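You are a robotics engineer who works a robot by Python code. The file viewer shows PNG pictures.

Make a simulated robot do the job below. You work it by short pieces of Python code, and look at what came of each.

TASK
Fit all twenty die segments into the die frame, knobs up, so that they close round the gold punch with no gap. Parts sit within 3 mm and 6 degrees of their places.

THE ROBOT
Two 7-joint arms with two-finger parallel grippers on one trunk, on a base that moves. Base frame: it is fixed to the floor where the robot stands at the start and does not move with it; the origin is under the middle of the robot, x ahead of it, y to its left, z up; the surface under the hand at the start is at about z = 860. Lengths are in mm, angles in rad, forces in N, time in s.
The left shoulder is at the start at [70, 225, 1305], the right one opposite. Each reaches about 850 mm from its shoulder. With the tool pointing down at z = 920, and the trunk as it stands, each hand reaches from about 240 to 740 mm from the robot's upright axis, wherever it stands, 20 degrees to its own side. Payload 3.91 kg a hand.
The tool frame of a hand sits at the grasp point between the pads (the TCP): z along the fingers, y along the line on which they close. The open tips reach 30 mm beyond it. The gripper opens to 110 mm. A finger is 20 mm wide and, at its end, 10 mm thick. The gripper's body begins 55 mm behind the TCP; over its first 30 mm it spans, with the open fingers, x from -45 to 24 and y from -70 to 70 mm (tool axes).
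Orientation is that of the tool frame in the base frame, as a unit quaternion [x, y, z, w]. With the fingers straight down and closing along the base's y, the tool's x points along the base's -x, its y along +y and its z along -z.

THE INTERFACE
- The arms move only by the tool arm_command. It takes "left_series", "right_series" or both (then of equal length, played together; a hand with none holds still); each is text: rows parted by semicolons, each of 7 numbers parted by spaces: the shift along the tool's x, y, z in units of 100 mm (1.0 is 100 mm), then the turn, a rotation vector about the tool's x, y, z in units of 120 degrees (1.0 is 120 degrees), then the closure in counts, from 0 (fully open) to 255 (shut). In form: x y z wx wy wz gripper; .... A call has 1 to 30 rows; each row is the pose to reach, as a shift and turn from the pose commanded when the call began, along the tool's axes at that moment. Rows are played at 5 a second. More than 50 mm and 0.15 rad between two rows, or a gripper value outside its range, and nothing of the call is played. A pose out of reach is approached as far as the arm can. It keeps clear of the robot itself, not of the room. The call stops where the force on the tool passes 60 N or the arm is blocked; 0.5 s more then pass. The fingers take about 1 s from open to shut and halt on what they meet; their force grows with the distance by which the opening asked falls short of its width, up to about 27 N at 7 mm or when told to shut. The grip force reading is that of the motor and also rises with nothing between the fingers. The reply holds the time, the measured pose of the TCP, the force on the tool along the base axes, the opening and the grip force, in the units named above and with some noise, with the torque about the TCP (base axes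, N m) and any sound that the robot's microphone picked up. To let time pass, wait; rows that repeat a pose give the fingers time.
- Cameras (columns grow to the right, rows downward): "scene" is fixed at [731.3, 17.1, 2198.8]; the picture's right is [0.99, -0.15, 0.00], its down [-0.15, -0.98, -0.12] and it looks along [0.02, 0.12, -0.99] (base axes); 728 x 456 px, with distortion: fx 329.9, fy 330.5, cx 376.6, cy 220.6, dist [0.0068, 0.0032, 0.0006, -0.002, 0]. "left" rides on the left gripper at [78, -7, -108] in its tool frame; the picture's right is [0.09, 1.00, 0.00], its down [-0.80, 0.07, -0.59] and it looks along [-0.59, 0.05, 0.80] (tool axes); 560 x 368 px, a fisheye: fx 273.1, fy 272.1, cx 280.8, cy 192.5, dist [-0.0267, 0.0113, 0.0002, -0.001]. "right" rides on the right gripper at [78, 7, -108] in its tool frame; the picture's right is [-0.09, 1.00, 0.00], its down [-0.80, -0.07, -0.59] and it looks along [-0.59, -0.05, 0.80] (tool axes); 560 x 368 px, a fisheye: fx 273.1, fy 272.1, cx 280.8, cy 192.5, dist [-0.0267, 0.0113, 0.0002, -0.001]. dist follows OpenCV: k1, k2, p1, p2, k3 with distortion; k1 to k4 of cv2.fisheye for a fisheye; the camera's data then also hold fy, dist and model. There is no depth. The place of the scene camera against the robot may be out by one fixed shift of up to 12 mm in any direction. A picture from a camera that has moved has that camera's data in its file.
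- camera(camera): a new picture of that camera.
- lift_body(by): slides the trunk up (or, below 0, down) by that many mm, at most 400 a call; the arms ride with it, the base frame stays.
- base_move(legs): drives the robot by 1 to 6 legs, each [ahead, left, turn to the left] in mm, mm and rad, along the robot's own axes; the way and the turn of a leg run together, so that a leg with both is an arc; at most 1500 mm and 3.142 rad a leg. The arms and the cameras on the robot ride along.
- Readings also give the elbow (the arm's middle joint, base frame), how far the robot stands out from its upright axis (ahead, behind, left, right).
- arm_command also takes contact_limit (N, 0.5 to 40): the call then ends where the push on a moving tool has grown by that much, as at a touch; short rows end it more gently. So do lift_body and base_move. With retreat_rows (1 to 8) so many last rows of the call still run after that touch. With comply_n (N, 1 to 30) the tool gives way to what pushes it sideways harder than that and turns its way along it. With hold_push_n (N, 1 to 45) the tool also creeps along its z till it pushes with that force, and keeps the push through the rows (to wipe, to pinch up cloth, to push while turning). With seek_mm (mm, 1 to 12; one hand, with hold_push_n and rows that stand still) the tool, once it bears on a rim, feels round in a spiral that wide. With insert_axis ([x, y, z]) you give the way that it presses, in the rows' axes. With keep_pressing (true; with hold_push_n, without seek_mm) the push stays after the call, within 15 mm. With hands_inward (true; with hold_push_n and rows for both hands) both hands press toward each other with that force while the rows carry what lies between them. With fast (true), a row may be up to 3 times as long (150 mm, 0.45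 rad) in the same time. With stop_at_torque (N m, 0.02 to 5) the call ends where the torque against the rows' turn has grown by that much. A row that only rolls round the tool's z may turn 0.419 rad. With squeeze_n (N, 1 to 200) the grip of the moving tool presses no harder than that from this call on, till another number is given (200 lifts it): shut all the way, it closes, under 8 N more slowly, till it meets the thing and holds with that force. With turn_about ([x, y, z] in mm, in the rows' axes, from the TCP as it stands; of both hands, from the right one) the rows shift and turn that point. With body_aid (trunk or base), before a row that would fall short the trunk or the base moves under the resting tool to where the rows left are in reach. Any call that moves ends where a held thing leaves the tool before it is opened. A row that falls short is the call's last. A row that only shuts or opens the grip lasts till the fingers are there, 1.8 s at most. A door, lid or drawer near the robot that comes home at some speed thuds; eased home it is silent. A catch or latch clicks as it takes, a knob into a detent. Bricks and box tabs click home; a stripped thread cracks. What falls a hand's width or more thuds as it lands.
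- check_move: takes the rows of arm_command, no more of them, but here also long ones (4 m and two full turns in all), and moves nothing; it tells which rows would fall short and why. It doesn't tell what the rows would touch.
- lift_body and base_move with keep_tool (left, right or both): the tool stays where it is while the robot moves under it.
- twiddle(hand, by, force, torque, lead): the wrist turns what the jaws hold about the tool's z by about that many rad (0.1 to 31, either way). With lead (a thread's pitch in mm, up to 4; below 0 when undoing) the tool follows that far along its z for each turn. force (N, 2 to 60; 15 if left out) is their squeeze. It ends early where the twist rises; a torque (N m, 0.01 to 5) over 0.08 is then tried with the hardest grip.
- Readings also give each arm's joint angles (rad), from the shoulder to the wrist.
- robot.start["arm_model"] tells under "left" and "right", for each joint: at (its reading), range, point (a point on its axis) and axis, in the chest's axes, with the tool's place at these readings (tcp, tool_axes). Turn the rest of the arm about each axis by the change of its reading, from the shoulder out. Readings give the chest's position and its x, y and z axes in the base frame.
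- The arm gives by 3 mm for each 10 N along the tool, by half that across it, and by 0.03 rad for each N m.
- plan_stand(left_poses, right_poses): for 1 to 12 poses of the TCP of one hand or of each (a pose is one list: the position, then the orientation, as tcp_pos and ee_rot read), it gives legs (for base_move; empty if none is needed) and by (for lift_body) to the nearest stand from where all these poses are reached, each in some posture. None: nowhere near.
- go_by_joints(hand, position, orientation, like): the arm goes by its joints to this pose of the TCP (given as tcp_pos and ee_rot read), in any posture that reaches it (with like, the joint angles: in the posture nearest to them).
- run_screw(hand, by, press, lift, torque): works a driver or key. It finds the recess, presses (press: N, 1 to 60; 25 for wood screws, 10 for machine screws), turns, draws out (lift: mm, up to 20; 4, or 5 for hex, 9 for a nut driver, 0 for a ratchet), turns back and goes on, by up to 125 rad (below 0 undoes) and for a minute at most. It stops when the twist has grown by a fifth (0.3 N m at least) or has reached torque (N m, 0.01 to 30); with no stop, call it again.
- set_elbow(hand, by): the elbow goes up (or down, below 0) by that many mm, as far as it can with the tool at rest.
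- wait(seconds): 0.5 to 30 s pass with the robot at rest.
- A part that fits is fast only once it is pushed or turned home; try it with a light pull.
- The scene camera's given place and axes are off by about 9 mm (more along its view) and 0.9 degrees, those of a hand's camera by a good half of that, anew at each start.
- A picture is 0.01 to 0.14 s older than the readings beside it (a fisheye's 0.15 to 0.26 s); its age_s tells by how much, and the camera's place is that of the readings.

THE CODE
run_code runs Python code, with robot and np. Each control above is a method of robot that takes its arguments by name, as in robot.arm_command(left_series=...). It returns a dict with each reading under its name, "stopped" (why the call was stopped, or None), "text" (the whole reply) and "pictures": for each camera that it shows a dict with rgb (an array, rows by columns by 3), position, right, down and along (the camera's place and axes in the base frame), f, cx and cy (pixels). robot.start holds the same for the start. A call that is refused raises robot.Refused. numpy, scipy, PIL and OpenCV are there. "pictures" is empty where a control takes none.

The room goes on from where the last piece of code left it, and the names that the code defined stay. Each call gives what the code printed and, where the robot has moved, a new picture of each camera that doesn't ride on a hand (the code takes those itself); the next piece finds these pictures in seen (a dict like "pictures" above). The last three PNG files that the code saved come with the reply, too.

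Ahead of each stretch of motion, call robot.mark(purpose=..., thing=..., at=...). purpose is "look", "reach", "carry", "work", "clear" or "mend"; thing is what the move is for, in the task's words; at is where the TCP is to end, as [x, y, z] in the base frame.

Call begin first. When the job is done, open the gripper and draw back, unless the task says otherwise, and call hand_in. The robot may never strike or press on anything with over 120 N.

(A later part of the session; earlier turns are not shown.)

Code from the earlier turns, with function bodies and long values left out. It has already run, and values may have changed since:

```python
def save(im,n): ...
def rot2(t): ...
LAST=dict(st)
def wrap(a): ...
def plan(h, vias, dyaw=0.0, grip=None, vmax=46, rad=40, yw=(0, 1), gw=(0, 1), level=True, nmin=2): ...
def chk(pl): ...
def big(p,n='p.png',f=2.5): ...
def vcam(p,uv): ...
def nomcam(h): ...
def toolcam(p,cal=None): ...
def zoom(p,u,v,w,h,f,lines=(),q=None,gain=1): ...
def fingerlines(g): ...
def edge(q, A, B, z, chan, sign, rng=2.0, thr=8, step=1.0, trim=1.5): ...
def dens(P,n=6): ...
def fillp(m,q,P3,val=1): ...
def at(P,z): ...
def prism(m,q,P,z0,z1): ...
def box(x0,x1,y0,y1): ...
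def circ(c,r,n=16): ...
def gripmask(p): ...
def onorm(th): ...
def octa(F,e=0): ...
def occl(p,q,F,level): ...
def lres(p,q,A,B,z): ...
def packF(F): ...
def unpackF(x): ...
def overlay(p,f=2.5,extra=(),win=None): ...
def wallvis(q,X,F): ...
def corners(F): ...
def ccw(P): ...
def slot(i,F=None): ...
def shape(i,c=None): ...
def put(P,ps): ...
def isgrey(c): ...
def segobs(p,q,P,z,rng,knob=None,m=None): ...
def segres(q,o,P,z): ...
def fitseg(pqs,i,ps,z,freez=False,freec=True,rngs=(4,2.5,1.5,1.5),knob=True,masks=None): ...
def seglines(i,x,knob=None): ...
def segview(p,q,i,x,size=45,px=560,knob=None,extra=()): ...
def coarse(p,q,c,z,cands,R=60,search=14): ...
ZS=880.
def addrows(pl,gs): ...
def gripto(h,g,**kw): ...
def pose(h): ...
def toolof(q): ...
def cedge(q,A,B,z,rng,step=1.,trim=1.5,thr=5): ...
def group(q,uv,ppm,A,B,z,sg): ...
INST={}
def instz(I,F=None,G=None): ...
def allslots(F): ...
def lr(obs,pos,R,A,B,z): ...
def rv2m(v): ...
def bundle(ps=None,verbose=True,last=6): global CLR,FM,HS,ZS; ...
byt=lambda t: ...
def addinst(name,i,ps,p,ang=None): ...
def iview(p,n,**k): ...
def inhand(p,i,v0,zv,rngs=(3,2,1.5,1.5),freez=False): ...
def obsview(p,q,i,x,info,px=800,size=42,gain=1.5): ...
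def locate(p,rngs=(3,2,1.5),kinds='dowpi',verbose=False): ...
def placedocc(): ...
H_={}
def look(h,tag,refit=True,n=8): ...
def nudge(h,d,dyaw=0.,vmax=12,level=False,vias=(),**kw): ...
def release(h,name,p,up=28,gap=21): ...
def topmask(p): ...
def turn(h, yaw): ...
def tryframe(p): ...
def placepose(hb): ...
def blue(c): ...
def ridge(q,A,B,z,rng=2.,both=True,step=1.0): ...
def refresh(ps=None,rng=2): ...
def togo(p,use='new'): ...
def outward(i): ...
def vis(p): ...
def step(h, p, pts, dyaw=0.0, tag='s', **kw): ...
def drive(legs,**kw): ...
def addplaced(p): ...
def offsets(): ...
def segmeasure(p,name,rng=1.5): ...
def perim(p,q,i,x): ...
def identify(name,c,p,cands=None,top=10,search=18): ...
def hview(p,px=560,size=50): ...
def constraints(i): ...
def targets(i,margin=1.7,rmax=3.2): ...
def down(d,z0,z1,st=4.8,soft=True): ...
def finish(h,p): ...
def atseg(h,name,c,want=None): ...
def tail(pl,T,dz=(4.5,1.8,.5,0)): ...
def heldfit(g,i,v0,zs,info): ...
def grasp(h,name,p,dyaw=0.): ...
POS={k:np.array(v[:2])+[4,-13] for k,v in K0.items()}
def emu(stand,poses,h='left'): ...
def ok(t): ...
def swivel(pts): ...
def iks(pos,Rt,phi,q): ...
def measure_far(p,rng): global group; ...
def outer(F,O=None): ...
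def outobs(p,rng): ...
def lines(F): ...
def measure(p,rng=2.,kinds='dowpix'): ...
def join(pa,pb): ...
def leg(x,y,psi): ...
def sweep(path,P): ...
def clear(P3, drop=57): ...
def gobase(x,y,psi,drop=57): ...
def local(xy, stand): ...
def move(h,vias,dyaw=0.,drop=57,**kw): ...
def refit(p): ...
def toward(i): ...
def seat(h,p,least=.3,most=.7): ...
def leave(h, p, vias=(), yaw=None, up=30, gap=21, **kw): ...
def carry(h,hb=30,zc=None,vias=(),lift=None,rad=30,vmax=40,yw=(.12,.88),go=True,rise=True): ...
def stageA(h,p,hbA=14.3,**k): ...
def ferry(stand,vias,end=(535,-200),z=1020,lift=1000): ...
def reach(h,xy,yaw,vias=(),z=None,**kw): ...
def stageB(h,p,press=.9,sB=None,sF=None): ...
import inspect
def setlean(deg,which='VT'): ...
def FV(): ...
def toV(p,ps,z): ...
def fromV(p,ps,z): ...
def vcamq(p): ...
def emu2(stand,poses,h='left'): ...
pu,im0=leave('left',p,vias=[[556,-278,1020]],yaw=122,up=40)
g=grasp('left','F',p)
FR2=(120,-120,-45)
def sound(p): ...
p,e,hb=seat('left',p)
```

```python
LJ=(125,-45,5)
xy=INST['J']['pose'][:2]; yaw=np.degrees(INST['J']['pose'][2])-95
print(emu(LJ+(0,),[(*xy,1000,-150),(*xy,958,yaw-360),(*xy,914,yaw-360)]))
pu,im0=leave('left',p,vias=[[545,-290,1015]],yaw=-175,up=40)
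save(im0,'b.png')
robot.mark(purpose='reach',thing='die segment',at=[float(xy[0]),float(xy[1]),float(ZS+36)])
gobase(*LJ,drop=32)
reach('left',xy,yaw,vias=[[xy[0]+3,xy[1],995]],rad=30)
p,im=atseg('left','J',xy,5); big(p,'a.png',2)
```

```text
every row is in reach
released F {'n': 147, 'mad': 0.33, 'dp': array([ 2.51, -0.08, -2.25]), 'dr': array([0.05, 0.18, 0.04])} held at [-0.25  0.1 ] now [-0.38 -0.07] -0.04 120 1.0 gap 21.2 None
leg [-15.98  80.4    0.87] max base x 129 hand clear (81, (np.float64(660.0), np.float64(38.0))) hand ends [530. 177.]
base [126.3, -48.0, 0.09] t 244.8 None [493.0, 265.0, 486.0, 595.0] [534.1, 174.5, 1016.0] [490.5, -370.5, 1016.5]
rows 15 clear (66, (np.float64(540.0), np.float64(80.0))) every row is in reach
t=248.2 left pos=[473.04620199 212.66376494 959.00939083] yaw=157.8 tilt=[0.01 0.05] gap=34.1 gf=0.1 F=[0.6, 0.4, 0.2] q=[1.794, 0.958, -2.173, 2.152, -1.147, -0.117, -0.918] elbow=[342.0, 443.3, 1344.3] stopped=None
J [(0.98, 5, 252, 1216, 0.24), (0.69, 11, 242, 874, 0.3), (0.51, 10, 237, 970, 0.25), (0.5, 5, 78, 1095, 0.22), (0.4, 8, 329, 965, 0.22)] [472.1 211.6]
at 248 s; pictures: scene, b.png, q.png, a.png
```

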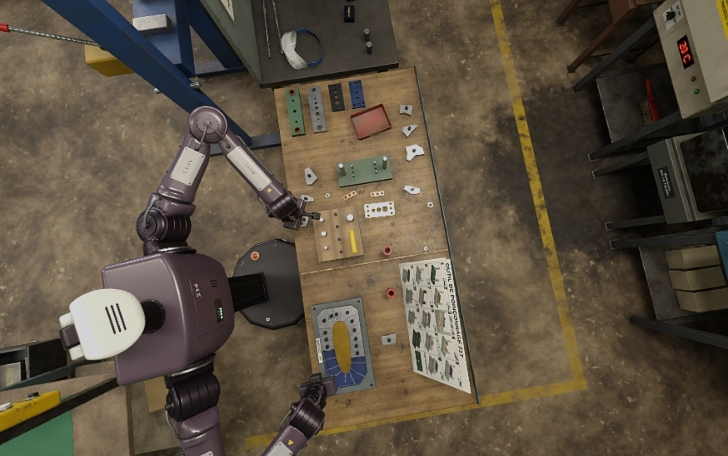

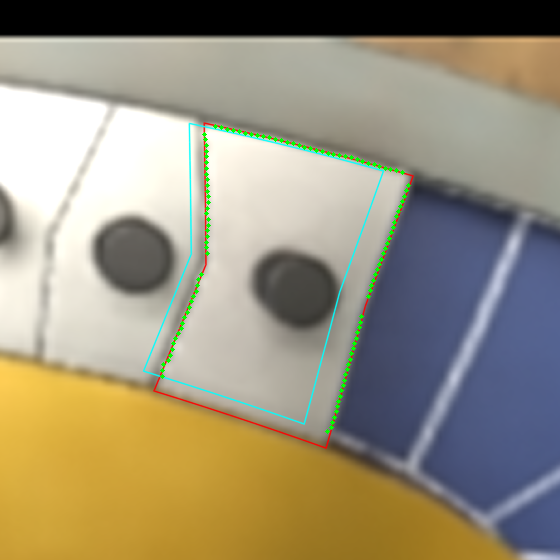

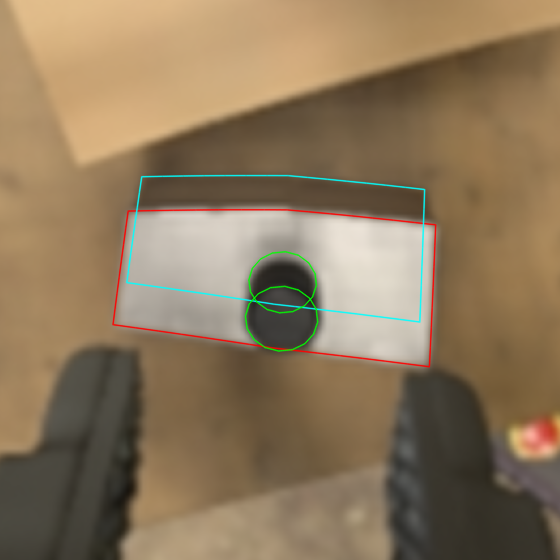

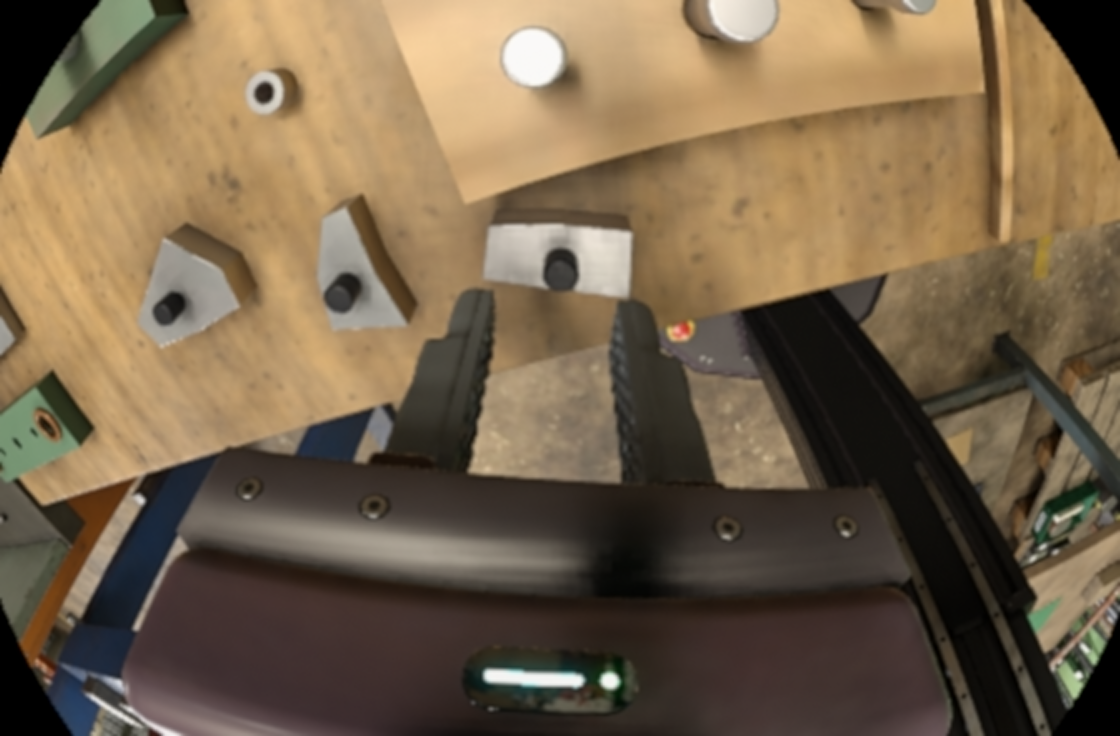

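```python
exec(inspect.getsource(move).replace("c[0]>70","c[0]>62"))
addplaced(pu); bundle(verbose=False); offsets()
g=grasp('left','J',p); save(hview(g),'a.png')
assert g['fi_']['inl']>.8 and g['fi_']['n']>35
T_,yaw=placepose(0); print(T_,yaw)
robot.mark(purpose='carry',thing='die segment',at=[float(v) for v in T_])
p0=pose('left')[0]; w=local((540,-285),(115,-120,-45)); psi0=np.degrees(LAST['robot x, y, heading'][2])
move('left',[[p0[0],p0[1],1015],[w[0],w[1],1022]],np.radians(85),rad=25,yw=(.25,1))
gobase(115,-120,-45)
p,e,hb=carry('left',rise=False,zc=1000,yw=(0,.85))
save(hview(p),'b.png')
assert sound(p) and np.linalg.norm(e[:2])<6
p,e,hb=seat('left',p)
save(hview(p),'h.png')
```

```text
{0: (-0.0, -0.7, 0.2), 19: (-0.2, -0.2, 0.5), 18: (0.7, -0.4, 0.5), 15: (0.0, -0.4, 0.3), 14: (0.7, -0.3, -0.2), 1: (-0.4, -0.3, 0.5), 17: (0.4, -0.1, -0.4), 16: (0.1, -0.1, 0.1), 13: (-0.0, 0.5, 0.1), 2: (-0.3, -0.9, 0.3), 3: (-0.1, 1.0, -0.1), 4: (-0.4, -0.1, -0.1)}
t=250.2 left pos=[471.49933571 209.65023074 911.26919239] yaw=157.8 tilt=[-0.18  0.09] gap=12.4 gf=27.1 F=[-0.7, -0.4, 0.6] q=[1.646, 0.927, -2.161, 2.072, -1.075, -0.206, -0.969] elbow=[348.3, 433.6, 1313.0] stopped=None
held slot 5 None z: [-33.13 -36.2  -33.76 -35.65] -> -34.64 v [-0.06 -0.29] 94.98 before [-0.58 -0.97] 95.22 77 0.97
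[ 609.84610052 -360.78496478  925.0357012 ] -94.97614088551562
rows 15 clear (66, (np.float64(540.0), np.float64(80.0)))
t=253.6 left pos=[ 525.32488049  173.78494429 1023.27862125] yaw=-117.4 tilt=[0.19 0.18] gap=12.4 gf=26.9 F=[0.4, -0.1, -2.2] q=[1.855, 0.801, -1.991, 2.049, -1.29, 0.07, 0.649] elbow=[373.2, 408.2, 1368.8] stopped=None
leg [ 14.36 -73.88  -0.88] max base x 130 hand clear (86, (np.float64(660.0), np.float64(38.0))) hand ends [ 541. -284.]
base [114.0, -113.0, -0.802] t 256.5 None [475.0, 265.0, 502.0, 593.0] [534.9, -287.0, 1024.4] [89.7, -603.3, 1018.3]
rows 17 clear (231, 'poster') every row is in reach
t=260.0 left pos=[ 610.81271059 -361.57674528  955.9461184 ] yaw=-95.2 tilt=[ 0.19 -0.03] gap=12.4 gf=27.1 F=[0.6, -0.3, -2.1] q=[1.639, 0.593, -1.979, 1.517, -1.204, 0.072, 1.635] elbow=[615.9, -88.6, 1321.9] stopped=None
hovJ {'n': 87, 'mad': 0.42, 'dp': array([-0.38,  1.42,  0.29]), 'dr': array([0.12, 0.13, 0.03])} | inhand change [-0.35 -0.13] 0.5 79 1.0 | to go [-0.42 -0.92] 0.23 bottom over floor 31.04 tilt [0.06 0.09]
slot 5 A [ 1.1 -1.2] margin 1.71 sB 0.0 sF 0.45 t [0.19 0.98] [('n', 0.62), ('n', 0.69)]
to go [-0.32 -1.27] -0.27 hb 31.04
   lead [ 0.65 -0.62]
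aJ {'n': 80, 'mad': 0.3, 'dp': array([-0.28,  1.1 ,  1.47]), 'dr': array([ 0.08,  0.14, -0.01])} | inhand change [-0.3  -0.07] 0.41 79 1.0 | to go [-0.81  2.13] 0.2 bottom over floor 14.44 tilt [0.08 0.08]
   asked [  1.43  -3.1  -16.74] -0.27 got [  0.39  -3.05 -16.6 ] 0.03 F [-0.2, -0.9, -2.1] T [-0.02, -0.01, 0.01] t 261.5 
to go [-0.77  1.83] -0.21 hb 14.44
slot 5 A [ 1.1 -1.2] margin 1.71 sB 0.0 sF 0.45 t [0.19 0.98] [('n', 0.62), ('n', 0.69)]
slot 5 A [ 1.1 -1.2] margin 1.71 sB 0.0 sF 0.45 t [0.19 0.98] [('n', 0.62), ('n', 0.69)]
to go [-0.77  1.83] -0.21 hb 14.44
STOP stopped in row 8 (left hand): the force on the tool changed by as much as was asked; the commanded pose now lies on the row's line, as far along as the tool got
bJ {'n': 73, 'mad': 0.33, 'dp': array([-0.61,  1.16, -0.29]), 'dr': array([ 0.07,  0.08, -0.01])} | inhand change [-0.08 -0.12] 0.42 66 1.0 | to go [ 0.12 -0.71] 0.25 bottom over floor -1.28 tilt [0.03 0.11]
   asked [ -1.54   2.44 -16.64] -0.21 got [ -0.93   2.84 -15.71] -0.05 F [1.9, 0.5, -0.5] T [-0.01, -0.01, -0.03] t 263.7 stop
to go [ 0.23 -0.8 ] -0.17 hb -1.28
at 264 s; pictures: scene, a.png, b.png, h.png
```

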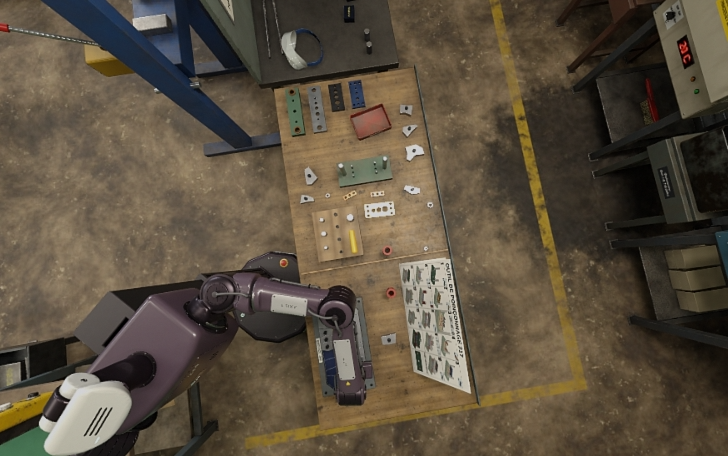

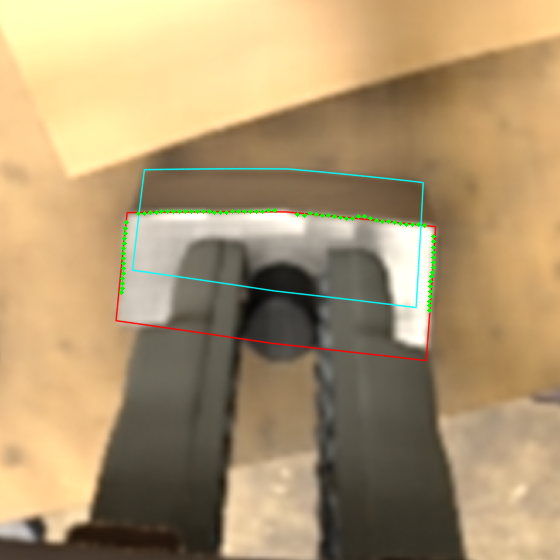

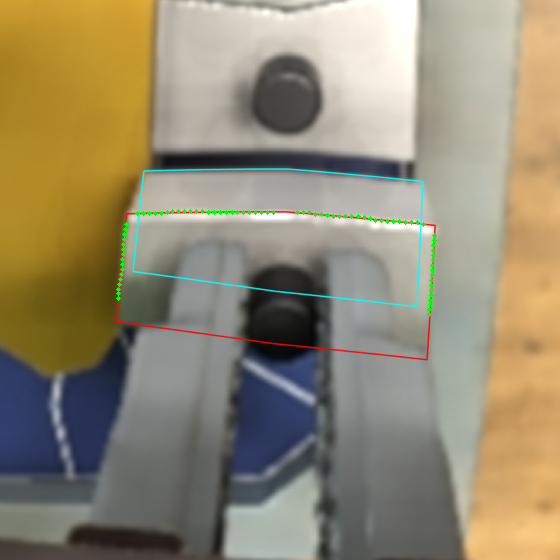

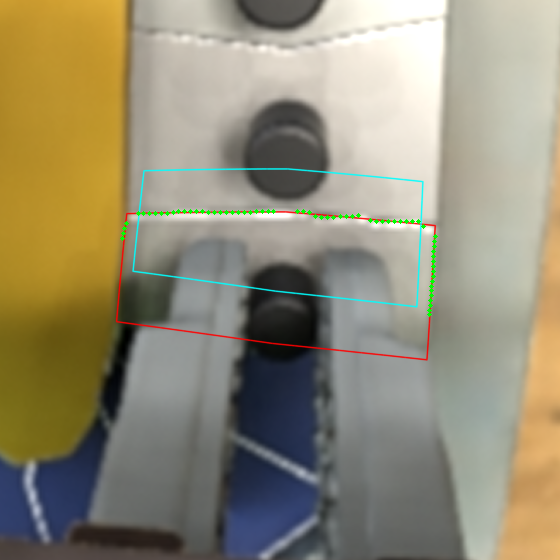

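```python
LH=(125,-30,8)
xy=INST['H']['pose'][:2]; yaw=np.degrees(INST['H']['pose'][2])-100
print(emu(LH+(0,),[(*xy,1000,-150),(*xy,958,yaw-360),(*xy,914,yaw-360)]))
pu,im0=leave('left',p,vias=[[545,-280,1018]],yaw=-160,up=40)
save(im0,'b.png')
robot.mark(purpose='reach',thing='die segment',at=[float(xy[0]),float(xy[1]),float(ZS+36)])
gobase(*LH,drop=32)
reach('left',xy,yaw,vias=[[xy[0],xy[1]-6,1005]],rad=45)
p,im=atseg('left','H',xy,6); big(p,'a.png',2)
```

```text
every row is in reach
released J {'n': 129, 'mad': 0.38, 'dp': array([ 1.99,  0.36, -1.87]), 'dr': array([0.16, 0.25, 1.16])} held at [-0.17  0.75] now [-0.28  0.49] -0.09 101 1.0 gap 21.0 None
leg [-17.25  85.28   0.94] max base x 130 hand clear (78, (np.float64(660.0), np.float64(38.0))) hand ends [513. 219.]
base [128.2, -32.8, 0.142] t 269.9 None [477.0, 265.0, 507.0, 595.0] [511.8, 216.9, 1017.9] [505.9, -341.8, 1017.9]
rows 11 clear (135, (np.float64(652.0), np.float64(372.0))) every row is in reach
t=272.3 left pos=[516.5804603  387.21139669 956.63527175] yaw=-151.0 tilt=[0.   0.08] gap=33.6 gf=0.1 F=[-0.6, 0.1, -1.2] q=[1.829, 1.122, -2.201, 1.761, -1.161, 0.031, -0.597] elbow=[267.0, 480.3, 1335.2] stopped=None
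H [(0.93, 6, 308, 2009, 0.24), (0.39, 7, 341, 1588, 0.25), (0.37, 9, 118, 1417, 0.24), (0.36, 11, 108, 1565, 0.22), (0.34, 10, 85, 1438, 0.25)] [518.1 387.5]
at 272 s; pictures: scene, b.png, q.png, a.png
```

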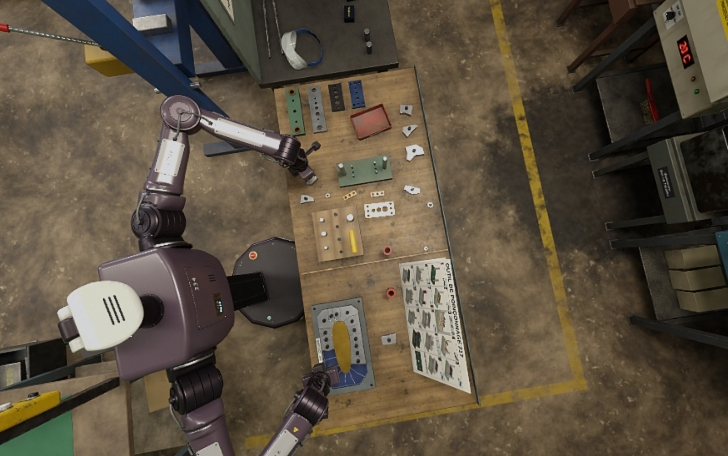

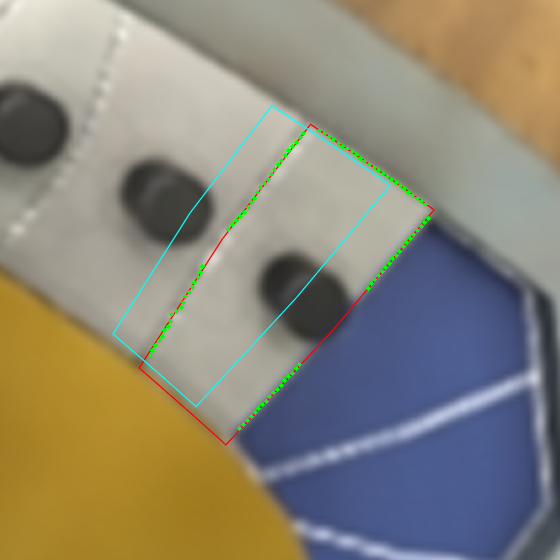

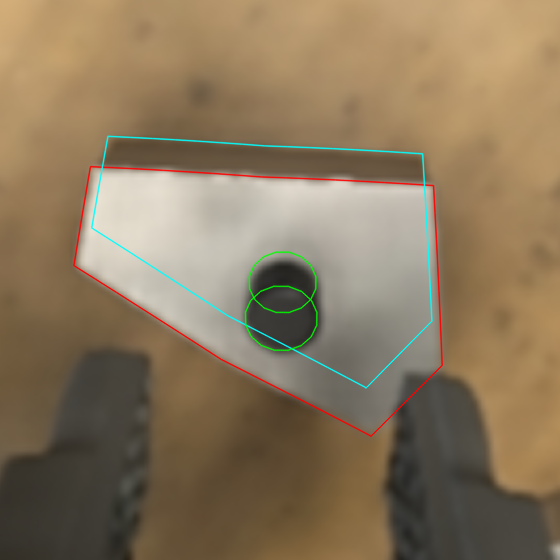

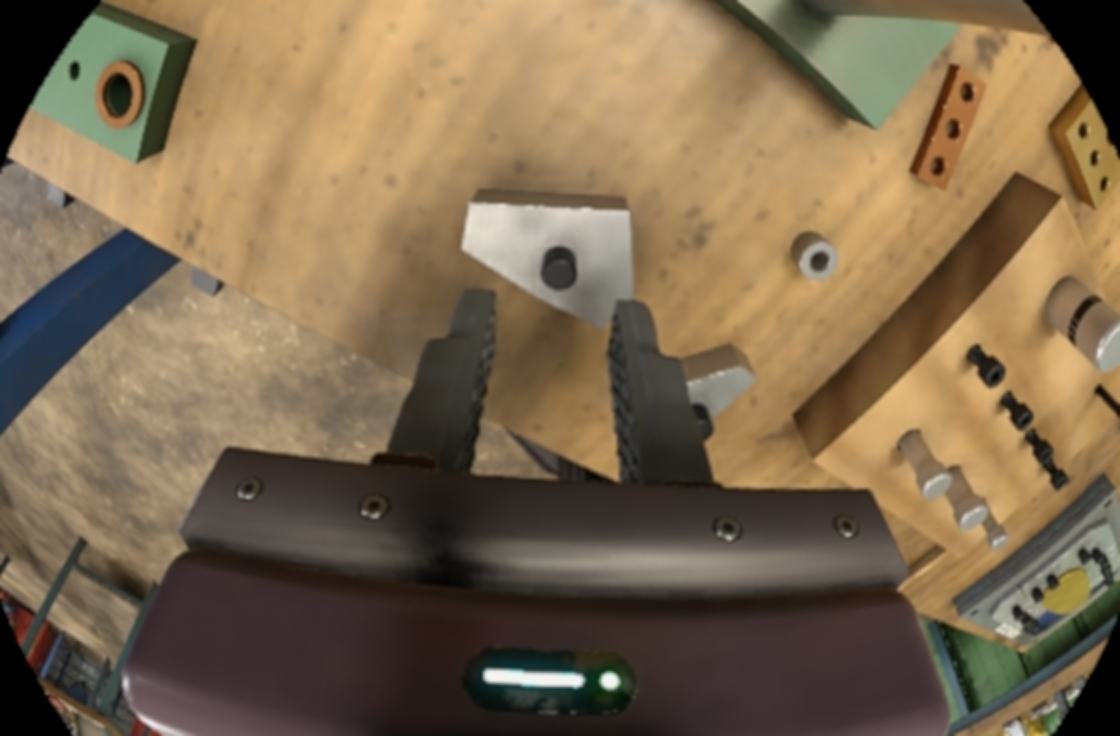

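```python
def after(pu,name):
    if np.abs(pu['dp'][3:]).max()>np.radians(.5):
        pu.pop('obs',None); pu.pop('sobs',None)
        if pu['fi_']['inl']>.9 and pu['fi_']['n']>60: INST['f'+name]['pose']=(INST['f'+name]['pose']+np.r_[pu['x_'][:2],wrap(pu['x_'][2])])/2
    else: addplaced(pu)
after(pu,'J'); bundle(verbose=False); offsets()
g=grasp('left','H',p); save(hview(g),'a.png')
assert g['fi_']['inl']>.8 and g['fi_']['n']>35
T_,yaw=placepose(0); print(T_,yaw)
robot.mark(purpose='carry',thing='die segment',at=[float(v) for v in T_])
p0=pose('left')[0]; w=local((535,-285),(115,-120,-45))
move('left',[[p0[0],p0[1],1012],[w[0],w[1],1022]],np.radians(65),rad=40,yw=(.25,1))
gobase(115,-120,-45)
p,e,hb=carry('left',rise=False,zc=1000,yw=(0,.85))
save(hview(p),'b.png')
assert sound(p) and np.linalg.norm(e[:2])<6
p,e,hb=seat('left',p)
save(hview(p),'h.png')
```

```text
{0: (-0.0, -0.7, 0.2), 19: (-0.2, -0.2, 0.5), 18: (0.8, -0.4, 0.5), 15: (0.0, -0.4, 0.3), 14: (0.7, -0.3, -0.2), 1: (-0.4, -0.3, 0.5), 17: (0.4, -0.1, -0.4), 16: (0.1, -0.1, 0.2), 13: (-0.0, 0.6, 0.1), 2: (-0.4, -0.9, 0.3), 3: (-0.2, 1.0, -0.1), 4: (-0.4, -0.1, -0.1), 5: (-0.3, 0.7, -0.1)}
t=274.2 left pos=[517.5846877  386.74425129 913.76182226] yaw=-150.8 tilt=[0.1  0.03] gap=12.4 gf=26.8 F=[0.3, -0.6, -0.2] q=[1.695, 1.096, -2.168, 1.698, -1.077, -0.007, -0.621] elbow=[277.4, 476.4, 1317.2] stopped=None
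held slot 6 None z: [-35.66 -36.2  -35.6  -36.23] -> -35.93 v [ 1.14 -0.45] 100.06 before [0.86 0.88] 99.85 110 1.0
[ 609.79737281 -393.72808491  926.31379596] -100.06446257723401
rows 13 clear (135, (np.float64(652.0), np.float64(372.0)))
t=277.3 left pos=[ 512.46383387  204.73440868 1022.39866434] yaw=-86.0 tilt=[ 0.22 -0.18] gap=12.3 gf=26.9 F=[0.1, 0.1, -4.4] q=[1.873, 0.803, -1.991, 2.049, -1.293, 0.089, 1.141] elbow=[344.6, 431.9, 1361.6] stopped=None
leg [ 15.5  -90.13  -0.93] max base x 133 hand clear (87, (np.float64(660.0), np.float64(38.0))) hand ends [ 536. -285.]
base [111.0, -120.3, -0.796] t 280.5 None [474.0, 265.0, 500.0, 595.0] [531.2, -294.7, 1022.0] [84.6, -610.3, 1017.5]
rows 13 clear (232, 'poster') every row is in reach
t=283.2 left pos=[ 608.31490311 -394.19638768  956.77650435] yaw=-100.2 tilt=[ 0.27 -0.15] gap=12.3 gf=27.3 F=[0.7, 0.2, -3.9] q=[1.688, 0.503, -2.03, 1.435, -1.183, 0.147, 1.56] elbow=[601.2, -118.4, 1325.2] stopped=None
hovH {'n': 90, 'mad': 0.37, 'dp': array([1.61, 1.78, 1.4 ]), 'dr': array([ 0.1 ,  0.02, -0.01])} | inhand change [-0.33 -0.15] -0.33 108 0.99 | to go [-0.25 -1.48] 0.13 bottom over floor 31.72 tilt [ 0.26 -0.05]
slot 6 A [ 1.2 -0.5] margin 1.72 sB 0.0 sF 0.85 t [0.32 0.95] [('n', 1.5), ('n', 1.52)]
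to go [-0.16 -1.83] 0.46 hb 31.72
   lead [ 0.56 -0.7 ]
aH {'n': 93, 'mad': 0.34, 'dp': array([-0.62,  1.21,  0.93]), 'dr': array([0.04, 0.08, 0.03])} | inhand change [-0.22 -0.08] -0.46 111 0.92 | to go [-1.37  2.45] -0.34 bottom over floor 14.73 tilt [0.31 0.19]
   asked [  1.6   -3.03 -17.42] 0.46 got [  1.13  -3.93 -16.99] 0.46 F [-0.8, -0.2, -3.8] T [-0.02, 0.04, -0.02] t 284.7 
to go [-1.33  2.22] 0.12 hb 14.73
slot 6 A [ 1.2 -0.5] margin 1.72 sB 0.0 sF 0.85 t [0.32 0.95] [('n', 1.5), ('n', 1.52)]
slot 6 A [ 1.2 -0.5] margin 1.72 sB 0.0 sF 0.85 t [0.32 0.95] [('n', 1.5), ('n', 1.52)]
to go [-1.33  2.22] 0.12 hb 14.73
STOP stopped in row 8 (left hand): the force on the tool changed by as much as was asked; the commanded pose now lies on the row's line, as far along as the tool got
bH {'n': 90, 'mad': 0.33, 'dp': array([-0.79,  0.67,  0.09]), 'dr': array([ 0.08,  0.04, -0.  ])} | inhand change [ 0.05 -0.08] -0.41 110 0.99 | to go [ 0.08 -0.62] -0.37 bottom over floor -0.66 tilt [0.18 0.16]
   asked [ -1.94   3.16 -16.93] 0.0 got [ -1.45   3.07 -15.39] 0.03 F [0.6, 0.1, -3.2] T [0.04, 0.01, 0.01] t 286.9 stop
to go [ 0.17 -0.58] 0.04 hb -0.66
at 287 s; pictures: scene, a.png, b.png, h.png
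```

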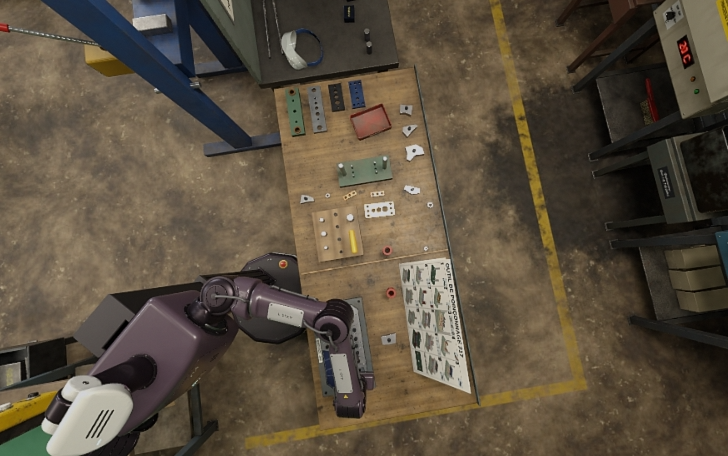

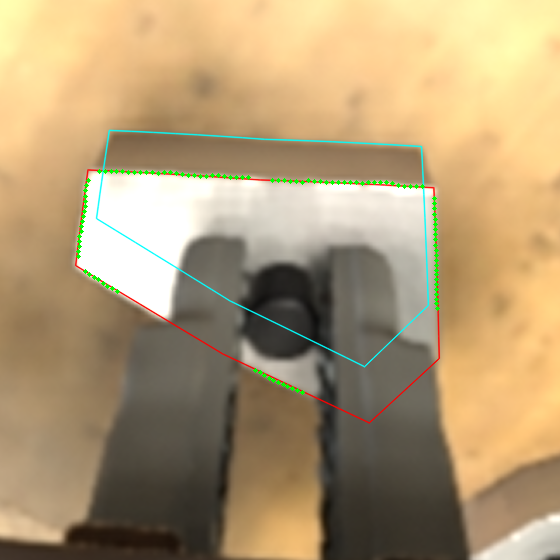

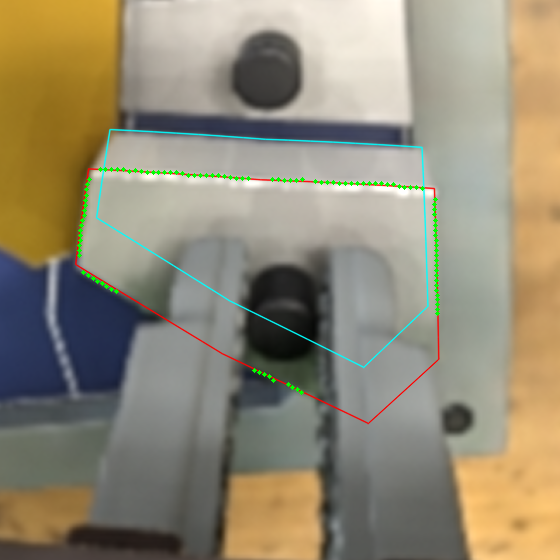

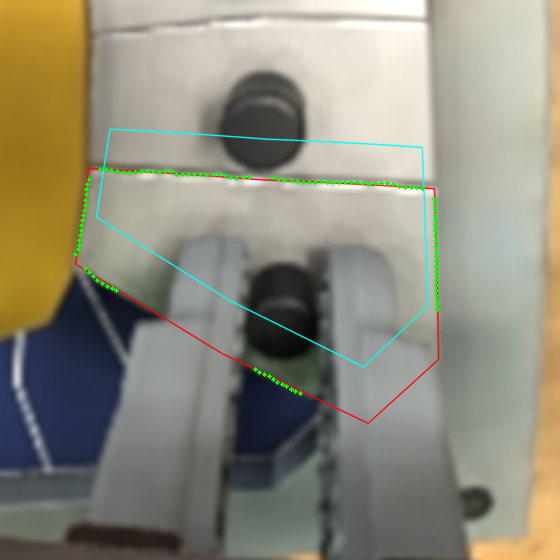

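```python
def short(t): return 'ok' if t.startswith('every') else t[28:120]
for nm,xy,yaw in (('C',(953,526),-240),('B',(955,614),-110),('D',(956,427),-260),('K',(923,268),-125)):
    for ps in(-45,-50):
        for dy in(20,60,100):
            sh=rot2(np.radians(ps))@np.array([70,225.]); st=(150,xy[1]+dy-sh[1],ps,0)
            print(nm,np.round(st),short(emu(st,[(560,st[1]-60,1020,-180),(xy[0]-80,xy[1],1010,yaw),(*xy,975,yaw),(xy[0]+5,xy[1],958,yaw),(xy[0]+5,xy[1],914,yaw),(xy[0],xy[1],960,yaw)])))
```

```text
C [150. 436. -45.   0.] ok
C [150. 476. -45.   0.] ok
C [150. 516. -45.   0.] ok
C [150. 455. -50.   0.] row 2, 3 (row 2: joint 3, 5 at its end (1 is at the shoulder); short by 256.0 mm and 0.785 r
C [150. 495. -50.   0.] ok
C [150. 535. -50.   0.] ok
B [150. 524. -45.   0.] ok
B [150. 564. -45.   0.] ok
B [150. 604. -45.   0.] ok
B [150. 543. -50.   0.] row 2 (row 2: joint 3, 5 at its end (1 is at the shoulder); short by 257.0 mm and 0.925 rad;
B [150. 583. -50.   0.] ok
B [150. 623. -50.   0.] ok
D [150. 337. -45.   0.] ok
D [150. 377. -45.   0.] ok
D [150. 417. -45.   0.] row 5 (row 5: joint 3 at its end (1 is at the shoulder); short by 21.0 mm and 0.0 rad; anoth
D [150. 356. -50.   0.] row 2 (row 2: joint 3, 5 at its end (1 is at the shoulder); short by 260.0 mm and 1.065 rad;
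D [150. 396. -50.   0.] ok
D [150. 436. -50.   0.] ok
K [150. 178. -45.   0.] ok
K [150. 218. -45.   0.] ok
K [150. 258. -45.   0.] ok
K [150. 197. -50.   0.] row 2, 3 (row 2: joint 3, 5 at its end (1 is at the shoulder); short by 239.0 mm and 0.733 r
K [150. 237. -50.   0.] ok
K [150. 277. -50.   0.] ok
at 287 s; pictures: scene
```

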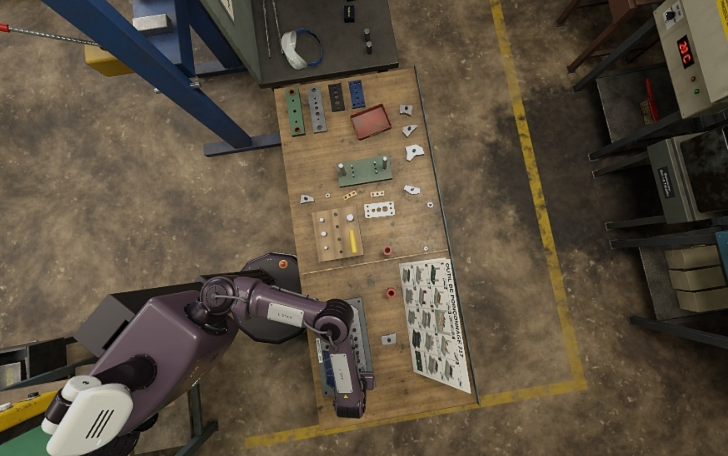

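```python
xy=INST['C']['pose'][:2]; yaw=np.degrees(INST['C']['pose'][2])-135
pu,im0=leave('left',p,vias=[[525,-255,1020]],yaw=-150,up=40)
save(im0,'b.png')
robot.mark(purpose='reach',thing='die segment',at=[float(xy[0]),float(xy[1]),float(ZS+36)])
gobase(147,468,-46,drop=32)
reach('left',xy,yaw,vias=[[585,490,1022],[xy[0]-25,xy[1],1005]],rad=70)
p,im=atseg('left','C',xy,7); big(p,'a.png',2)
```

```text
released H {'n': 106, 'mad': 0.26, 'dp': array([ 0.7 , -1.02,  0.03]), 'dr': array([ 0.03, -0.11,  0.29])} held at [-0.12  0.6 ] now [-0.36  0.92] 0.32 123 1.0 gap 21.5 None
leg [-396.76  436.     -0.01] max base x 147 hand clear (101, (np.float64(652.0), np.float64(372.0))) hand ends [559. 332.]
base [156.2, 456.4, -0.815] t 293.9 None [443.0, 265.0, 525.0, 594.0] [564.0, 317.6, 1019.6] [118.7, -31.2, 1018.3]
rows 17 clear (81, (np.float64(652.0), np.float64(372.0))) left hand would fall short: row 5, 6, 7, 8, 9, 10, 11, 12 (row 5: joint 3, 5 at its end (1 is at the shoulder); short by 19.0 mm and 0.052 rad; another posture of the arm reaches the last pose; with body_aid the robot looks for a place from which the rows are in reach)
Traceback (most recent call last):
  File "code97", line 6, in <module>
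    reach('left',xy,yaw,vias=[[585,490,1022],[xy[0]-25,xy[1],1005]],rad=70)
    ~~~~~^^^^^^^^^^^^^^^^^^^^^^^^^^^^^^^^^^^^^^^^^^^^^^^^^^^^^^^^^^^^^^^^^^
  File "code62", line 8, in reach
    assert t=='every row is in reach' and c[0]>60
           ^^^^^^^^^^^^^^^^^^^^^^^^^^^^^^^^^^^^^^
AssertionError
at 294 s; pictures: scene, b.png
```

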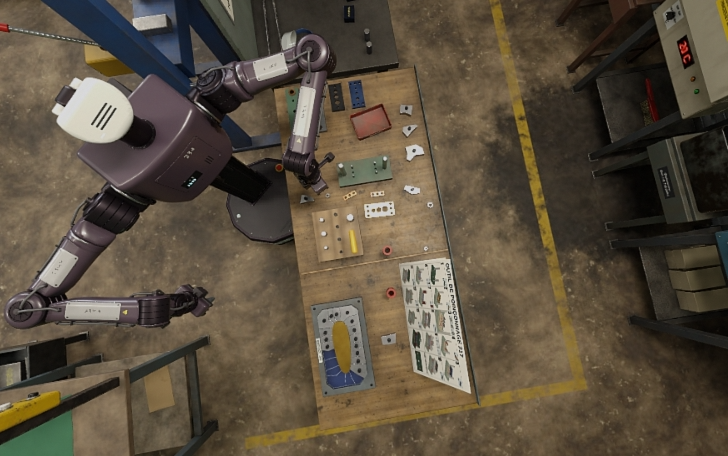

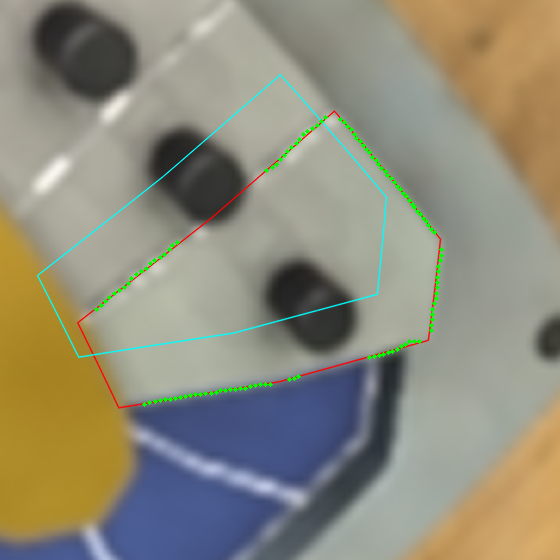

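```python
after(pu,'H')
for V in ([[590,335,1075],[830,470,1075],[xy[0]-8,xy[1]-4,1000]],[[580,325,1070],[735,380,1070],[880,470,1060],[xy[0]-8,xy[1]-6,1000]]):
    pl=plan('left',V+[[xy[0],xy[1],963]],turn('left',yaw),rad=50); D=np.vstack([np.linspace(a,b,5) for a,b in zip(np.vstack([pl['p0'],pl['P'][:-1]]),pl['P'])])
    t=chk(pl); print(len(pl['P']),clear(D,32),t)
    if t=='every row is in reach' and clear(D,32)[0]>60: break
else: raise SystemError
reach('left',xy,yaw,vias=V,rad=50)
p,im=atseg('left','C',xy,7); big(p,'a.png',2)
```

```text
14 (78, (np.float64(652.0), np.float64(372.0))) every row is in reach
rows 16 clear (78, (np.float64(652.0), np.float64(372.0))) every row is in reach
t=298.1 left pos=[951.69043471 524.0804978  956.3016548 ] yaw=120.6 tilt=[-0.22  0.2 ] gap=33.4 gf=0.1 F=[0.0, -0.7, 1.1] q=[1.59, 0.92, -2.271, 0.572, -1.164, 0.567, -2.021] elbow=[665.8, 574.6, 1294.1] stopped=None
C [(1.04, 7, 256, 1368, 0.18), (0.56, 12, 32, 1093, 0.22), (0.49, 11, 27, 1113, 0.26), (0.46, 8, 291, 1101, 0.22), (0.43, 11, 202, 994, 0.17)] [952.9 522.4]
at 298 s; pictures: scene, q.png, a.png
```

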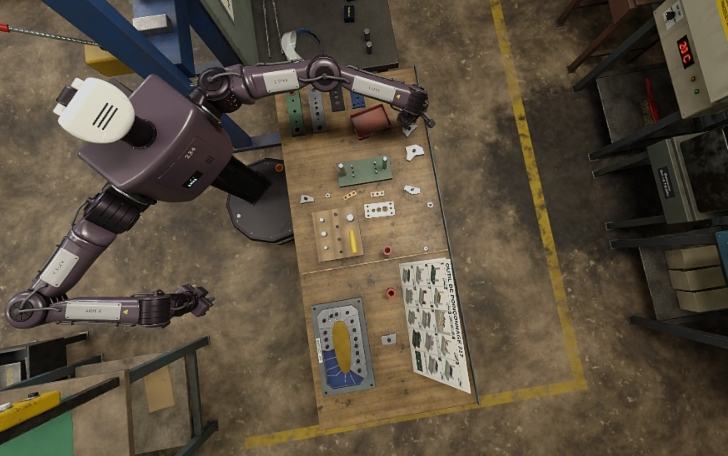

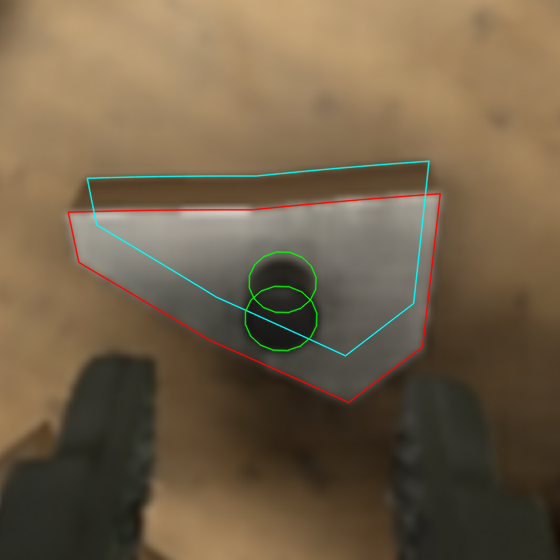

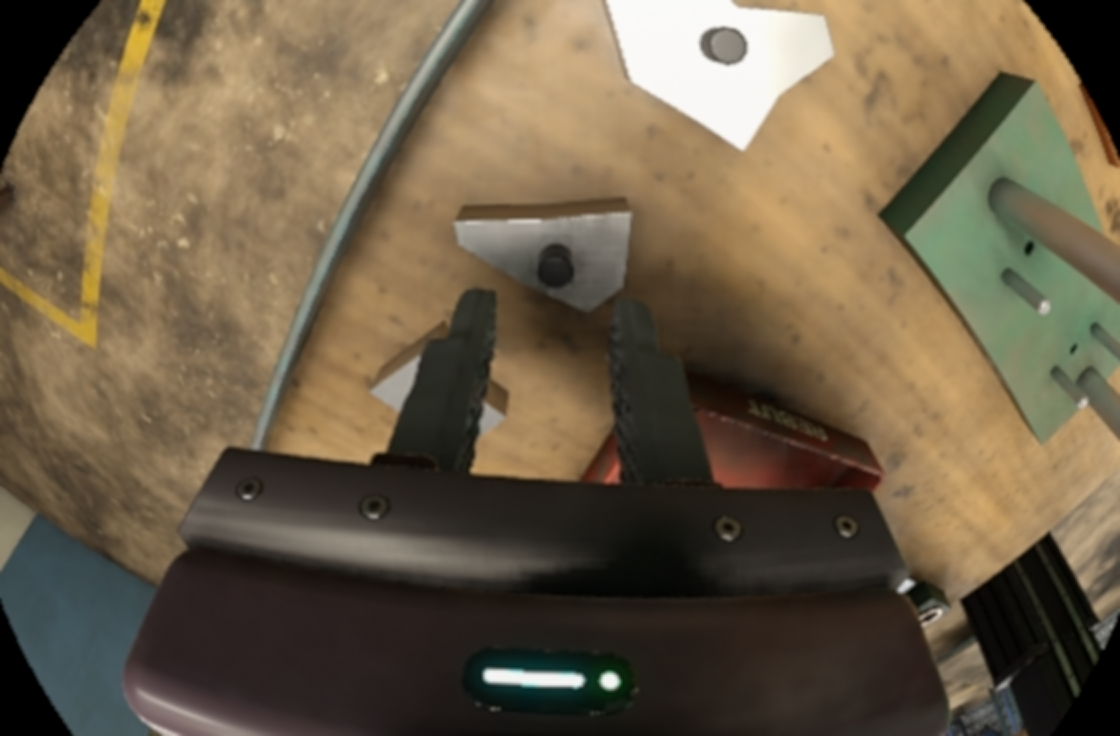

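```python
identify('D',POS['D']+[4,8],p,cands=[9]); print(INST['D'])
bundle(verbose=False); offsets()
g=grasp('left','C',p); save(hview(g),'a.png')
assert g['fi_']['inl']>.8 and g['fi_']['n']>35
ferry((125,-140,-45),[[860,485,1095],[620,335,1100]],end=(535,-345),z=1035,lift=1010)
p,e,hb=carry('left',rise=False,zc=1000,yw=(0,.85))
save(hview(p),'b.png')
assert sound(p) and np.linalg.norm(e[:2])<6
p,e,hb=seat('left',p)
save(hview(p),'h.png')
```

```text
D [(0.93, 9, 186, 2773, 0.08), (0.26, 9, 254, 2240, 0.51), (0.16, 9, 79, 1957, 0.55), (0.05, 9, 339, 1951, 0.81)] [956.5 425.7]
{'slot': 9, 'pose': array([956.48683522, 425.66331197,   3.25413895]), 'where': 'table'}
{0: (-0.1, -0.7, 0.1), 19: (-0.2, -0.3, 0.5), 18: (0.8, -0.4, 0.5), 15: (0.1, -0.5, 0.4), 14: (0.7, -0.3, -0.2), 1: (-0.4, -0.2, 0.5), 17: (0.5, -0.0, -0.4), 16: (0.2, -0.0, 0.0), 13: (0.0, 0.7, 0.1), 2: (-0.4, -0.9, 0.3), 3: (-0.2, 0.6, -0.3), 4: (-0.4, -0.2, -0.1), 5: (-0.3, 0.8, -0.1), 6: (-0.1, 0.7, 0.2)}
t=300.2 left pos=[953.22587474 522.72667348 915.05539261] yaw=120.5 tilt=[-0.   -0.41] gap=12.2 gf=26.5 F=[0.4, 0.0, 0.9] q=[1.454, 0.866, -2.262, 0.478, -1.058, 0.632, -1.976] elbow=[662.6, 562.0, 1267.7] stopped=None
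held slot 7 None z: [-36.9  -36.2  -37.84 -36.01] -> -36.7 v [-1.48 -0.17] 136.2 before [-0.48  0.43] 136.24 105 0.98
rows 18 clear (78, (np.float64(652.0), np.float64(372.0)))
t=305.1 left pos=[ 560.91824537  238.92132234 1034.43429067] yaw=-137.7 tilt=[-0.32  0.26] gap=12.2 gf=26.9 F=[-0.2, -0.9, -3.4] q=[1.998, 0.627, -2.117, 1.97, -1.178, 0.211, 1.274] elbow=[645.2, 498.3, 1400.2] stopped=None
leg [ 406.2  -437.83    0.03] max base x 156 hand clear (105, (np.float64(660.0), np.float64(38.0))) hand ends [ 536. -345.]
base [115.5, -144.4, -0.795] t 308.6 None [491.0, 265.0, 464.0, 593.0] [531.5, -349.9, 1036.2] [95.4, -630.1, 1018.5]
rows 10 clear (252, 'poster') every row is in reach
t=310.8 left pos=[ 589.27691629 -427.25364262  957.41761849] yaw=-136.4 tilt=[-0.22  0.07] gap=12.2 gf=27.0 F=[0.4, -0.2, -3.1] q=[1.784, 0.396, -2.187, 1.484, -1.052, 0.239, 1.073] elbow=[598.7, -168.1, 1354.3] stopped=None
hovC {'n': 82, 'mad': 0.27, 'dp': array([-0.14,  0.48, -0.62]), 'dr': array([ 0.04,  0.01, -0.03])} | inhand change [ 1.06 -0.15] 0.04 80 0.85 | to go [0.8  1.78] 0.19 bottom over floor 29.67 tilt [-0.22  0.12]
Traceback (most recent call last):
  File "code99", line 8, in <module>
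    assert sound(p) and np.linalg.norm(e[:2])<6
           ^^^^^^^^^^^^^^^^^^^^^^^^^^^^^^^^^^^^
AssertionError
at 311 s; pictures: scene, a.png, b.png
```

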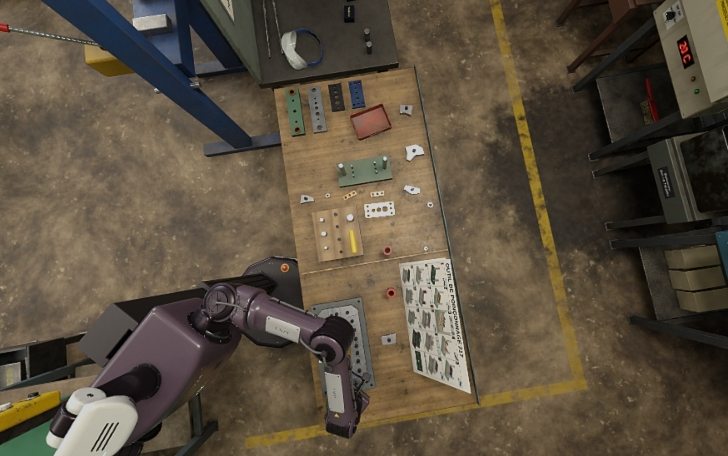

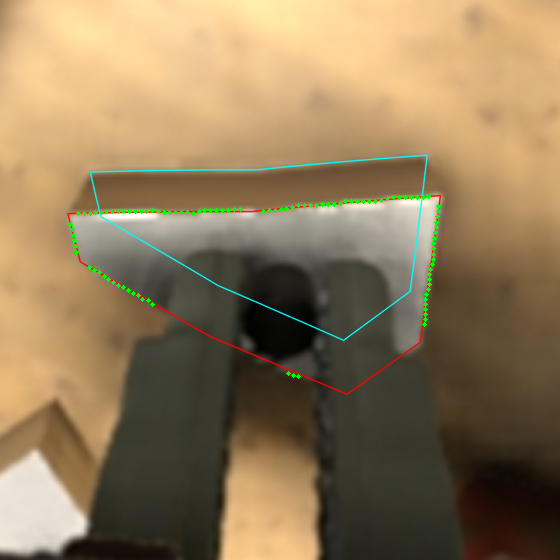

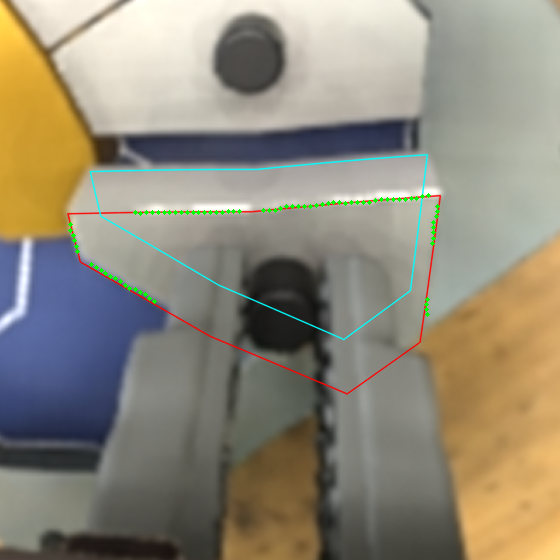

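```python
OLD=dict(on=False)
_look=look
def look(h,tag,refit=True,n=8):
    p,e,hb=_look(h,tag,refit,n); p['xfit']=p['x_'].copy()
    if OLD['on']: p['x_'][:3]=H_['v']
    return p,e,hb
OLD['on']=True; p['x_'][:3]=H_['v']
save(hview(p),'b.png')
p,e,hb=seat('left',p)
save(hview(p),'h.png'); big(p,'a.png',2)
```

```text
slot 7 A [ 0.6 -1.4] margin 1.71 sB 0.4 sF 0.85 t [0.57 0.82] [('n', 1.34), ('n', 1.19)]
to go [0.8  1.78] 0.19 hb 29.67
   lead [ 0.55 -0.71]
aC {'n': 78, 'mad': 0.31, 'dp': array([ 0.41,  0.77, -0.13]), 'dr': array([0.1 , 0.04, 0.02])} | inhand change [-0.28 -0.45] 0.09 94 0.98 | to go [-2.39  2.31] -0.31 bottom over floor 14.96 tilt [-0.17  0.16]
   asked [  1.95  -0.34 -15.37] 0.19 got [  3.19  -0.53 -14.71] 0.5 F [-0.6, -0.1, -4.1] T [0.01, -0.01, 0.0] t 312.2 
to go [-2.39  2.31] -0.31 hb 14.96
slot 7 A [ 0.6 -1.4] margin 1.71 sB 0.4 sF 0.85 t [0.57 0.82] [('n', 1.34), ('n', 1.19)]
slot 7 A [ 0.6 -1.4] margin 1.71 sB 0.4 sF 0.85 t [0.57 0.82] [('n', 1.34), ('n', 1.19)]
to go [-2.39  2.31] -0.31 hb 14.96
STOP stopped in row 6 (left hand): the force on the tool changed by as much as was asked; the commanded pose now lies on the row's line, as far along as the tool got
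bC {'n': 79, 'mad': 0.37, 'dp': array([ 0.18,  1.36, -0.2 ]), 'dr': array([0.11, 0.04, 0.02])} | inhand change [-0.21 -0.39] 0.06 96 0.98 | to go [0.38 0.18] 0.22 bottom over floor 9.5 tilt [ 0.38 -0.12]
   asked [ -2.71   3.38 -17.16] -0.31 got [-2.77  2.13 -5.46] -0.52 F [1.2, -2.2, -2.1] T [-0.08, -0.06, -0.02] t 313.9 stop
to go [0.38 0.18] 0.22 hb 9.5
at 314 s; pictures: scene, b.png, h.png, a.png
```

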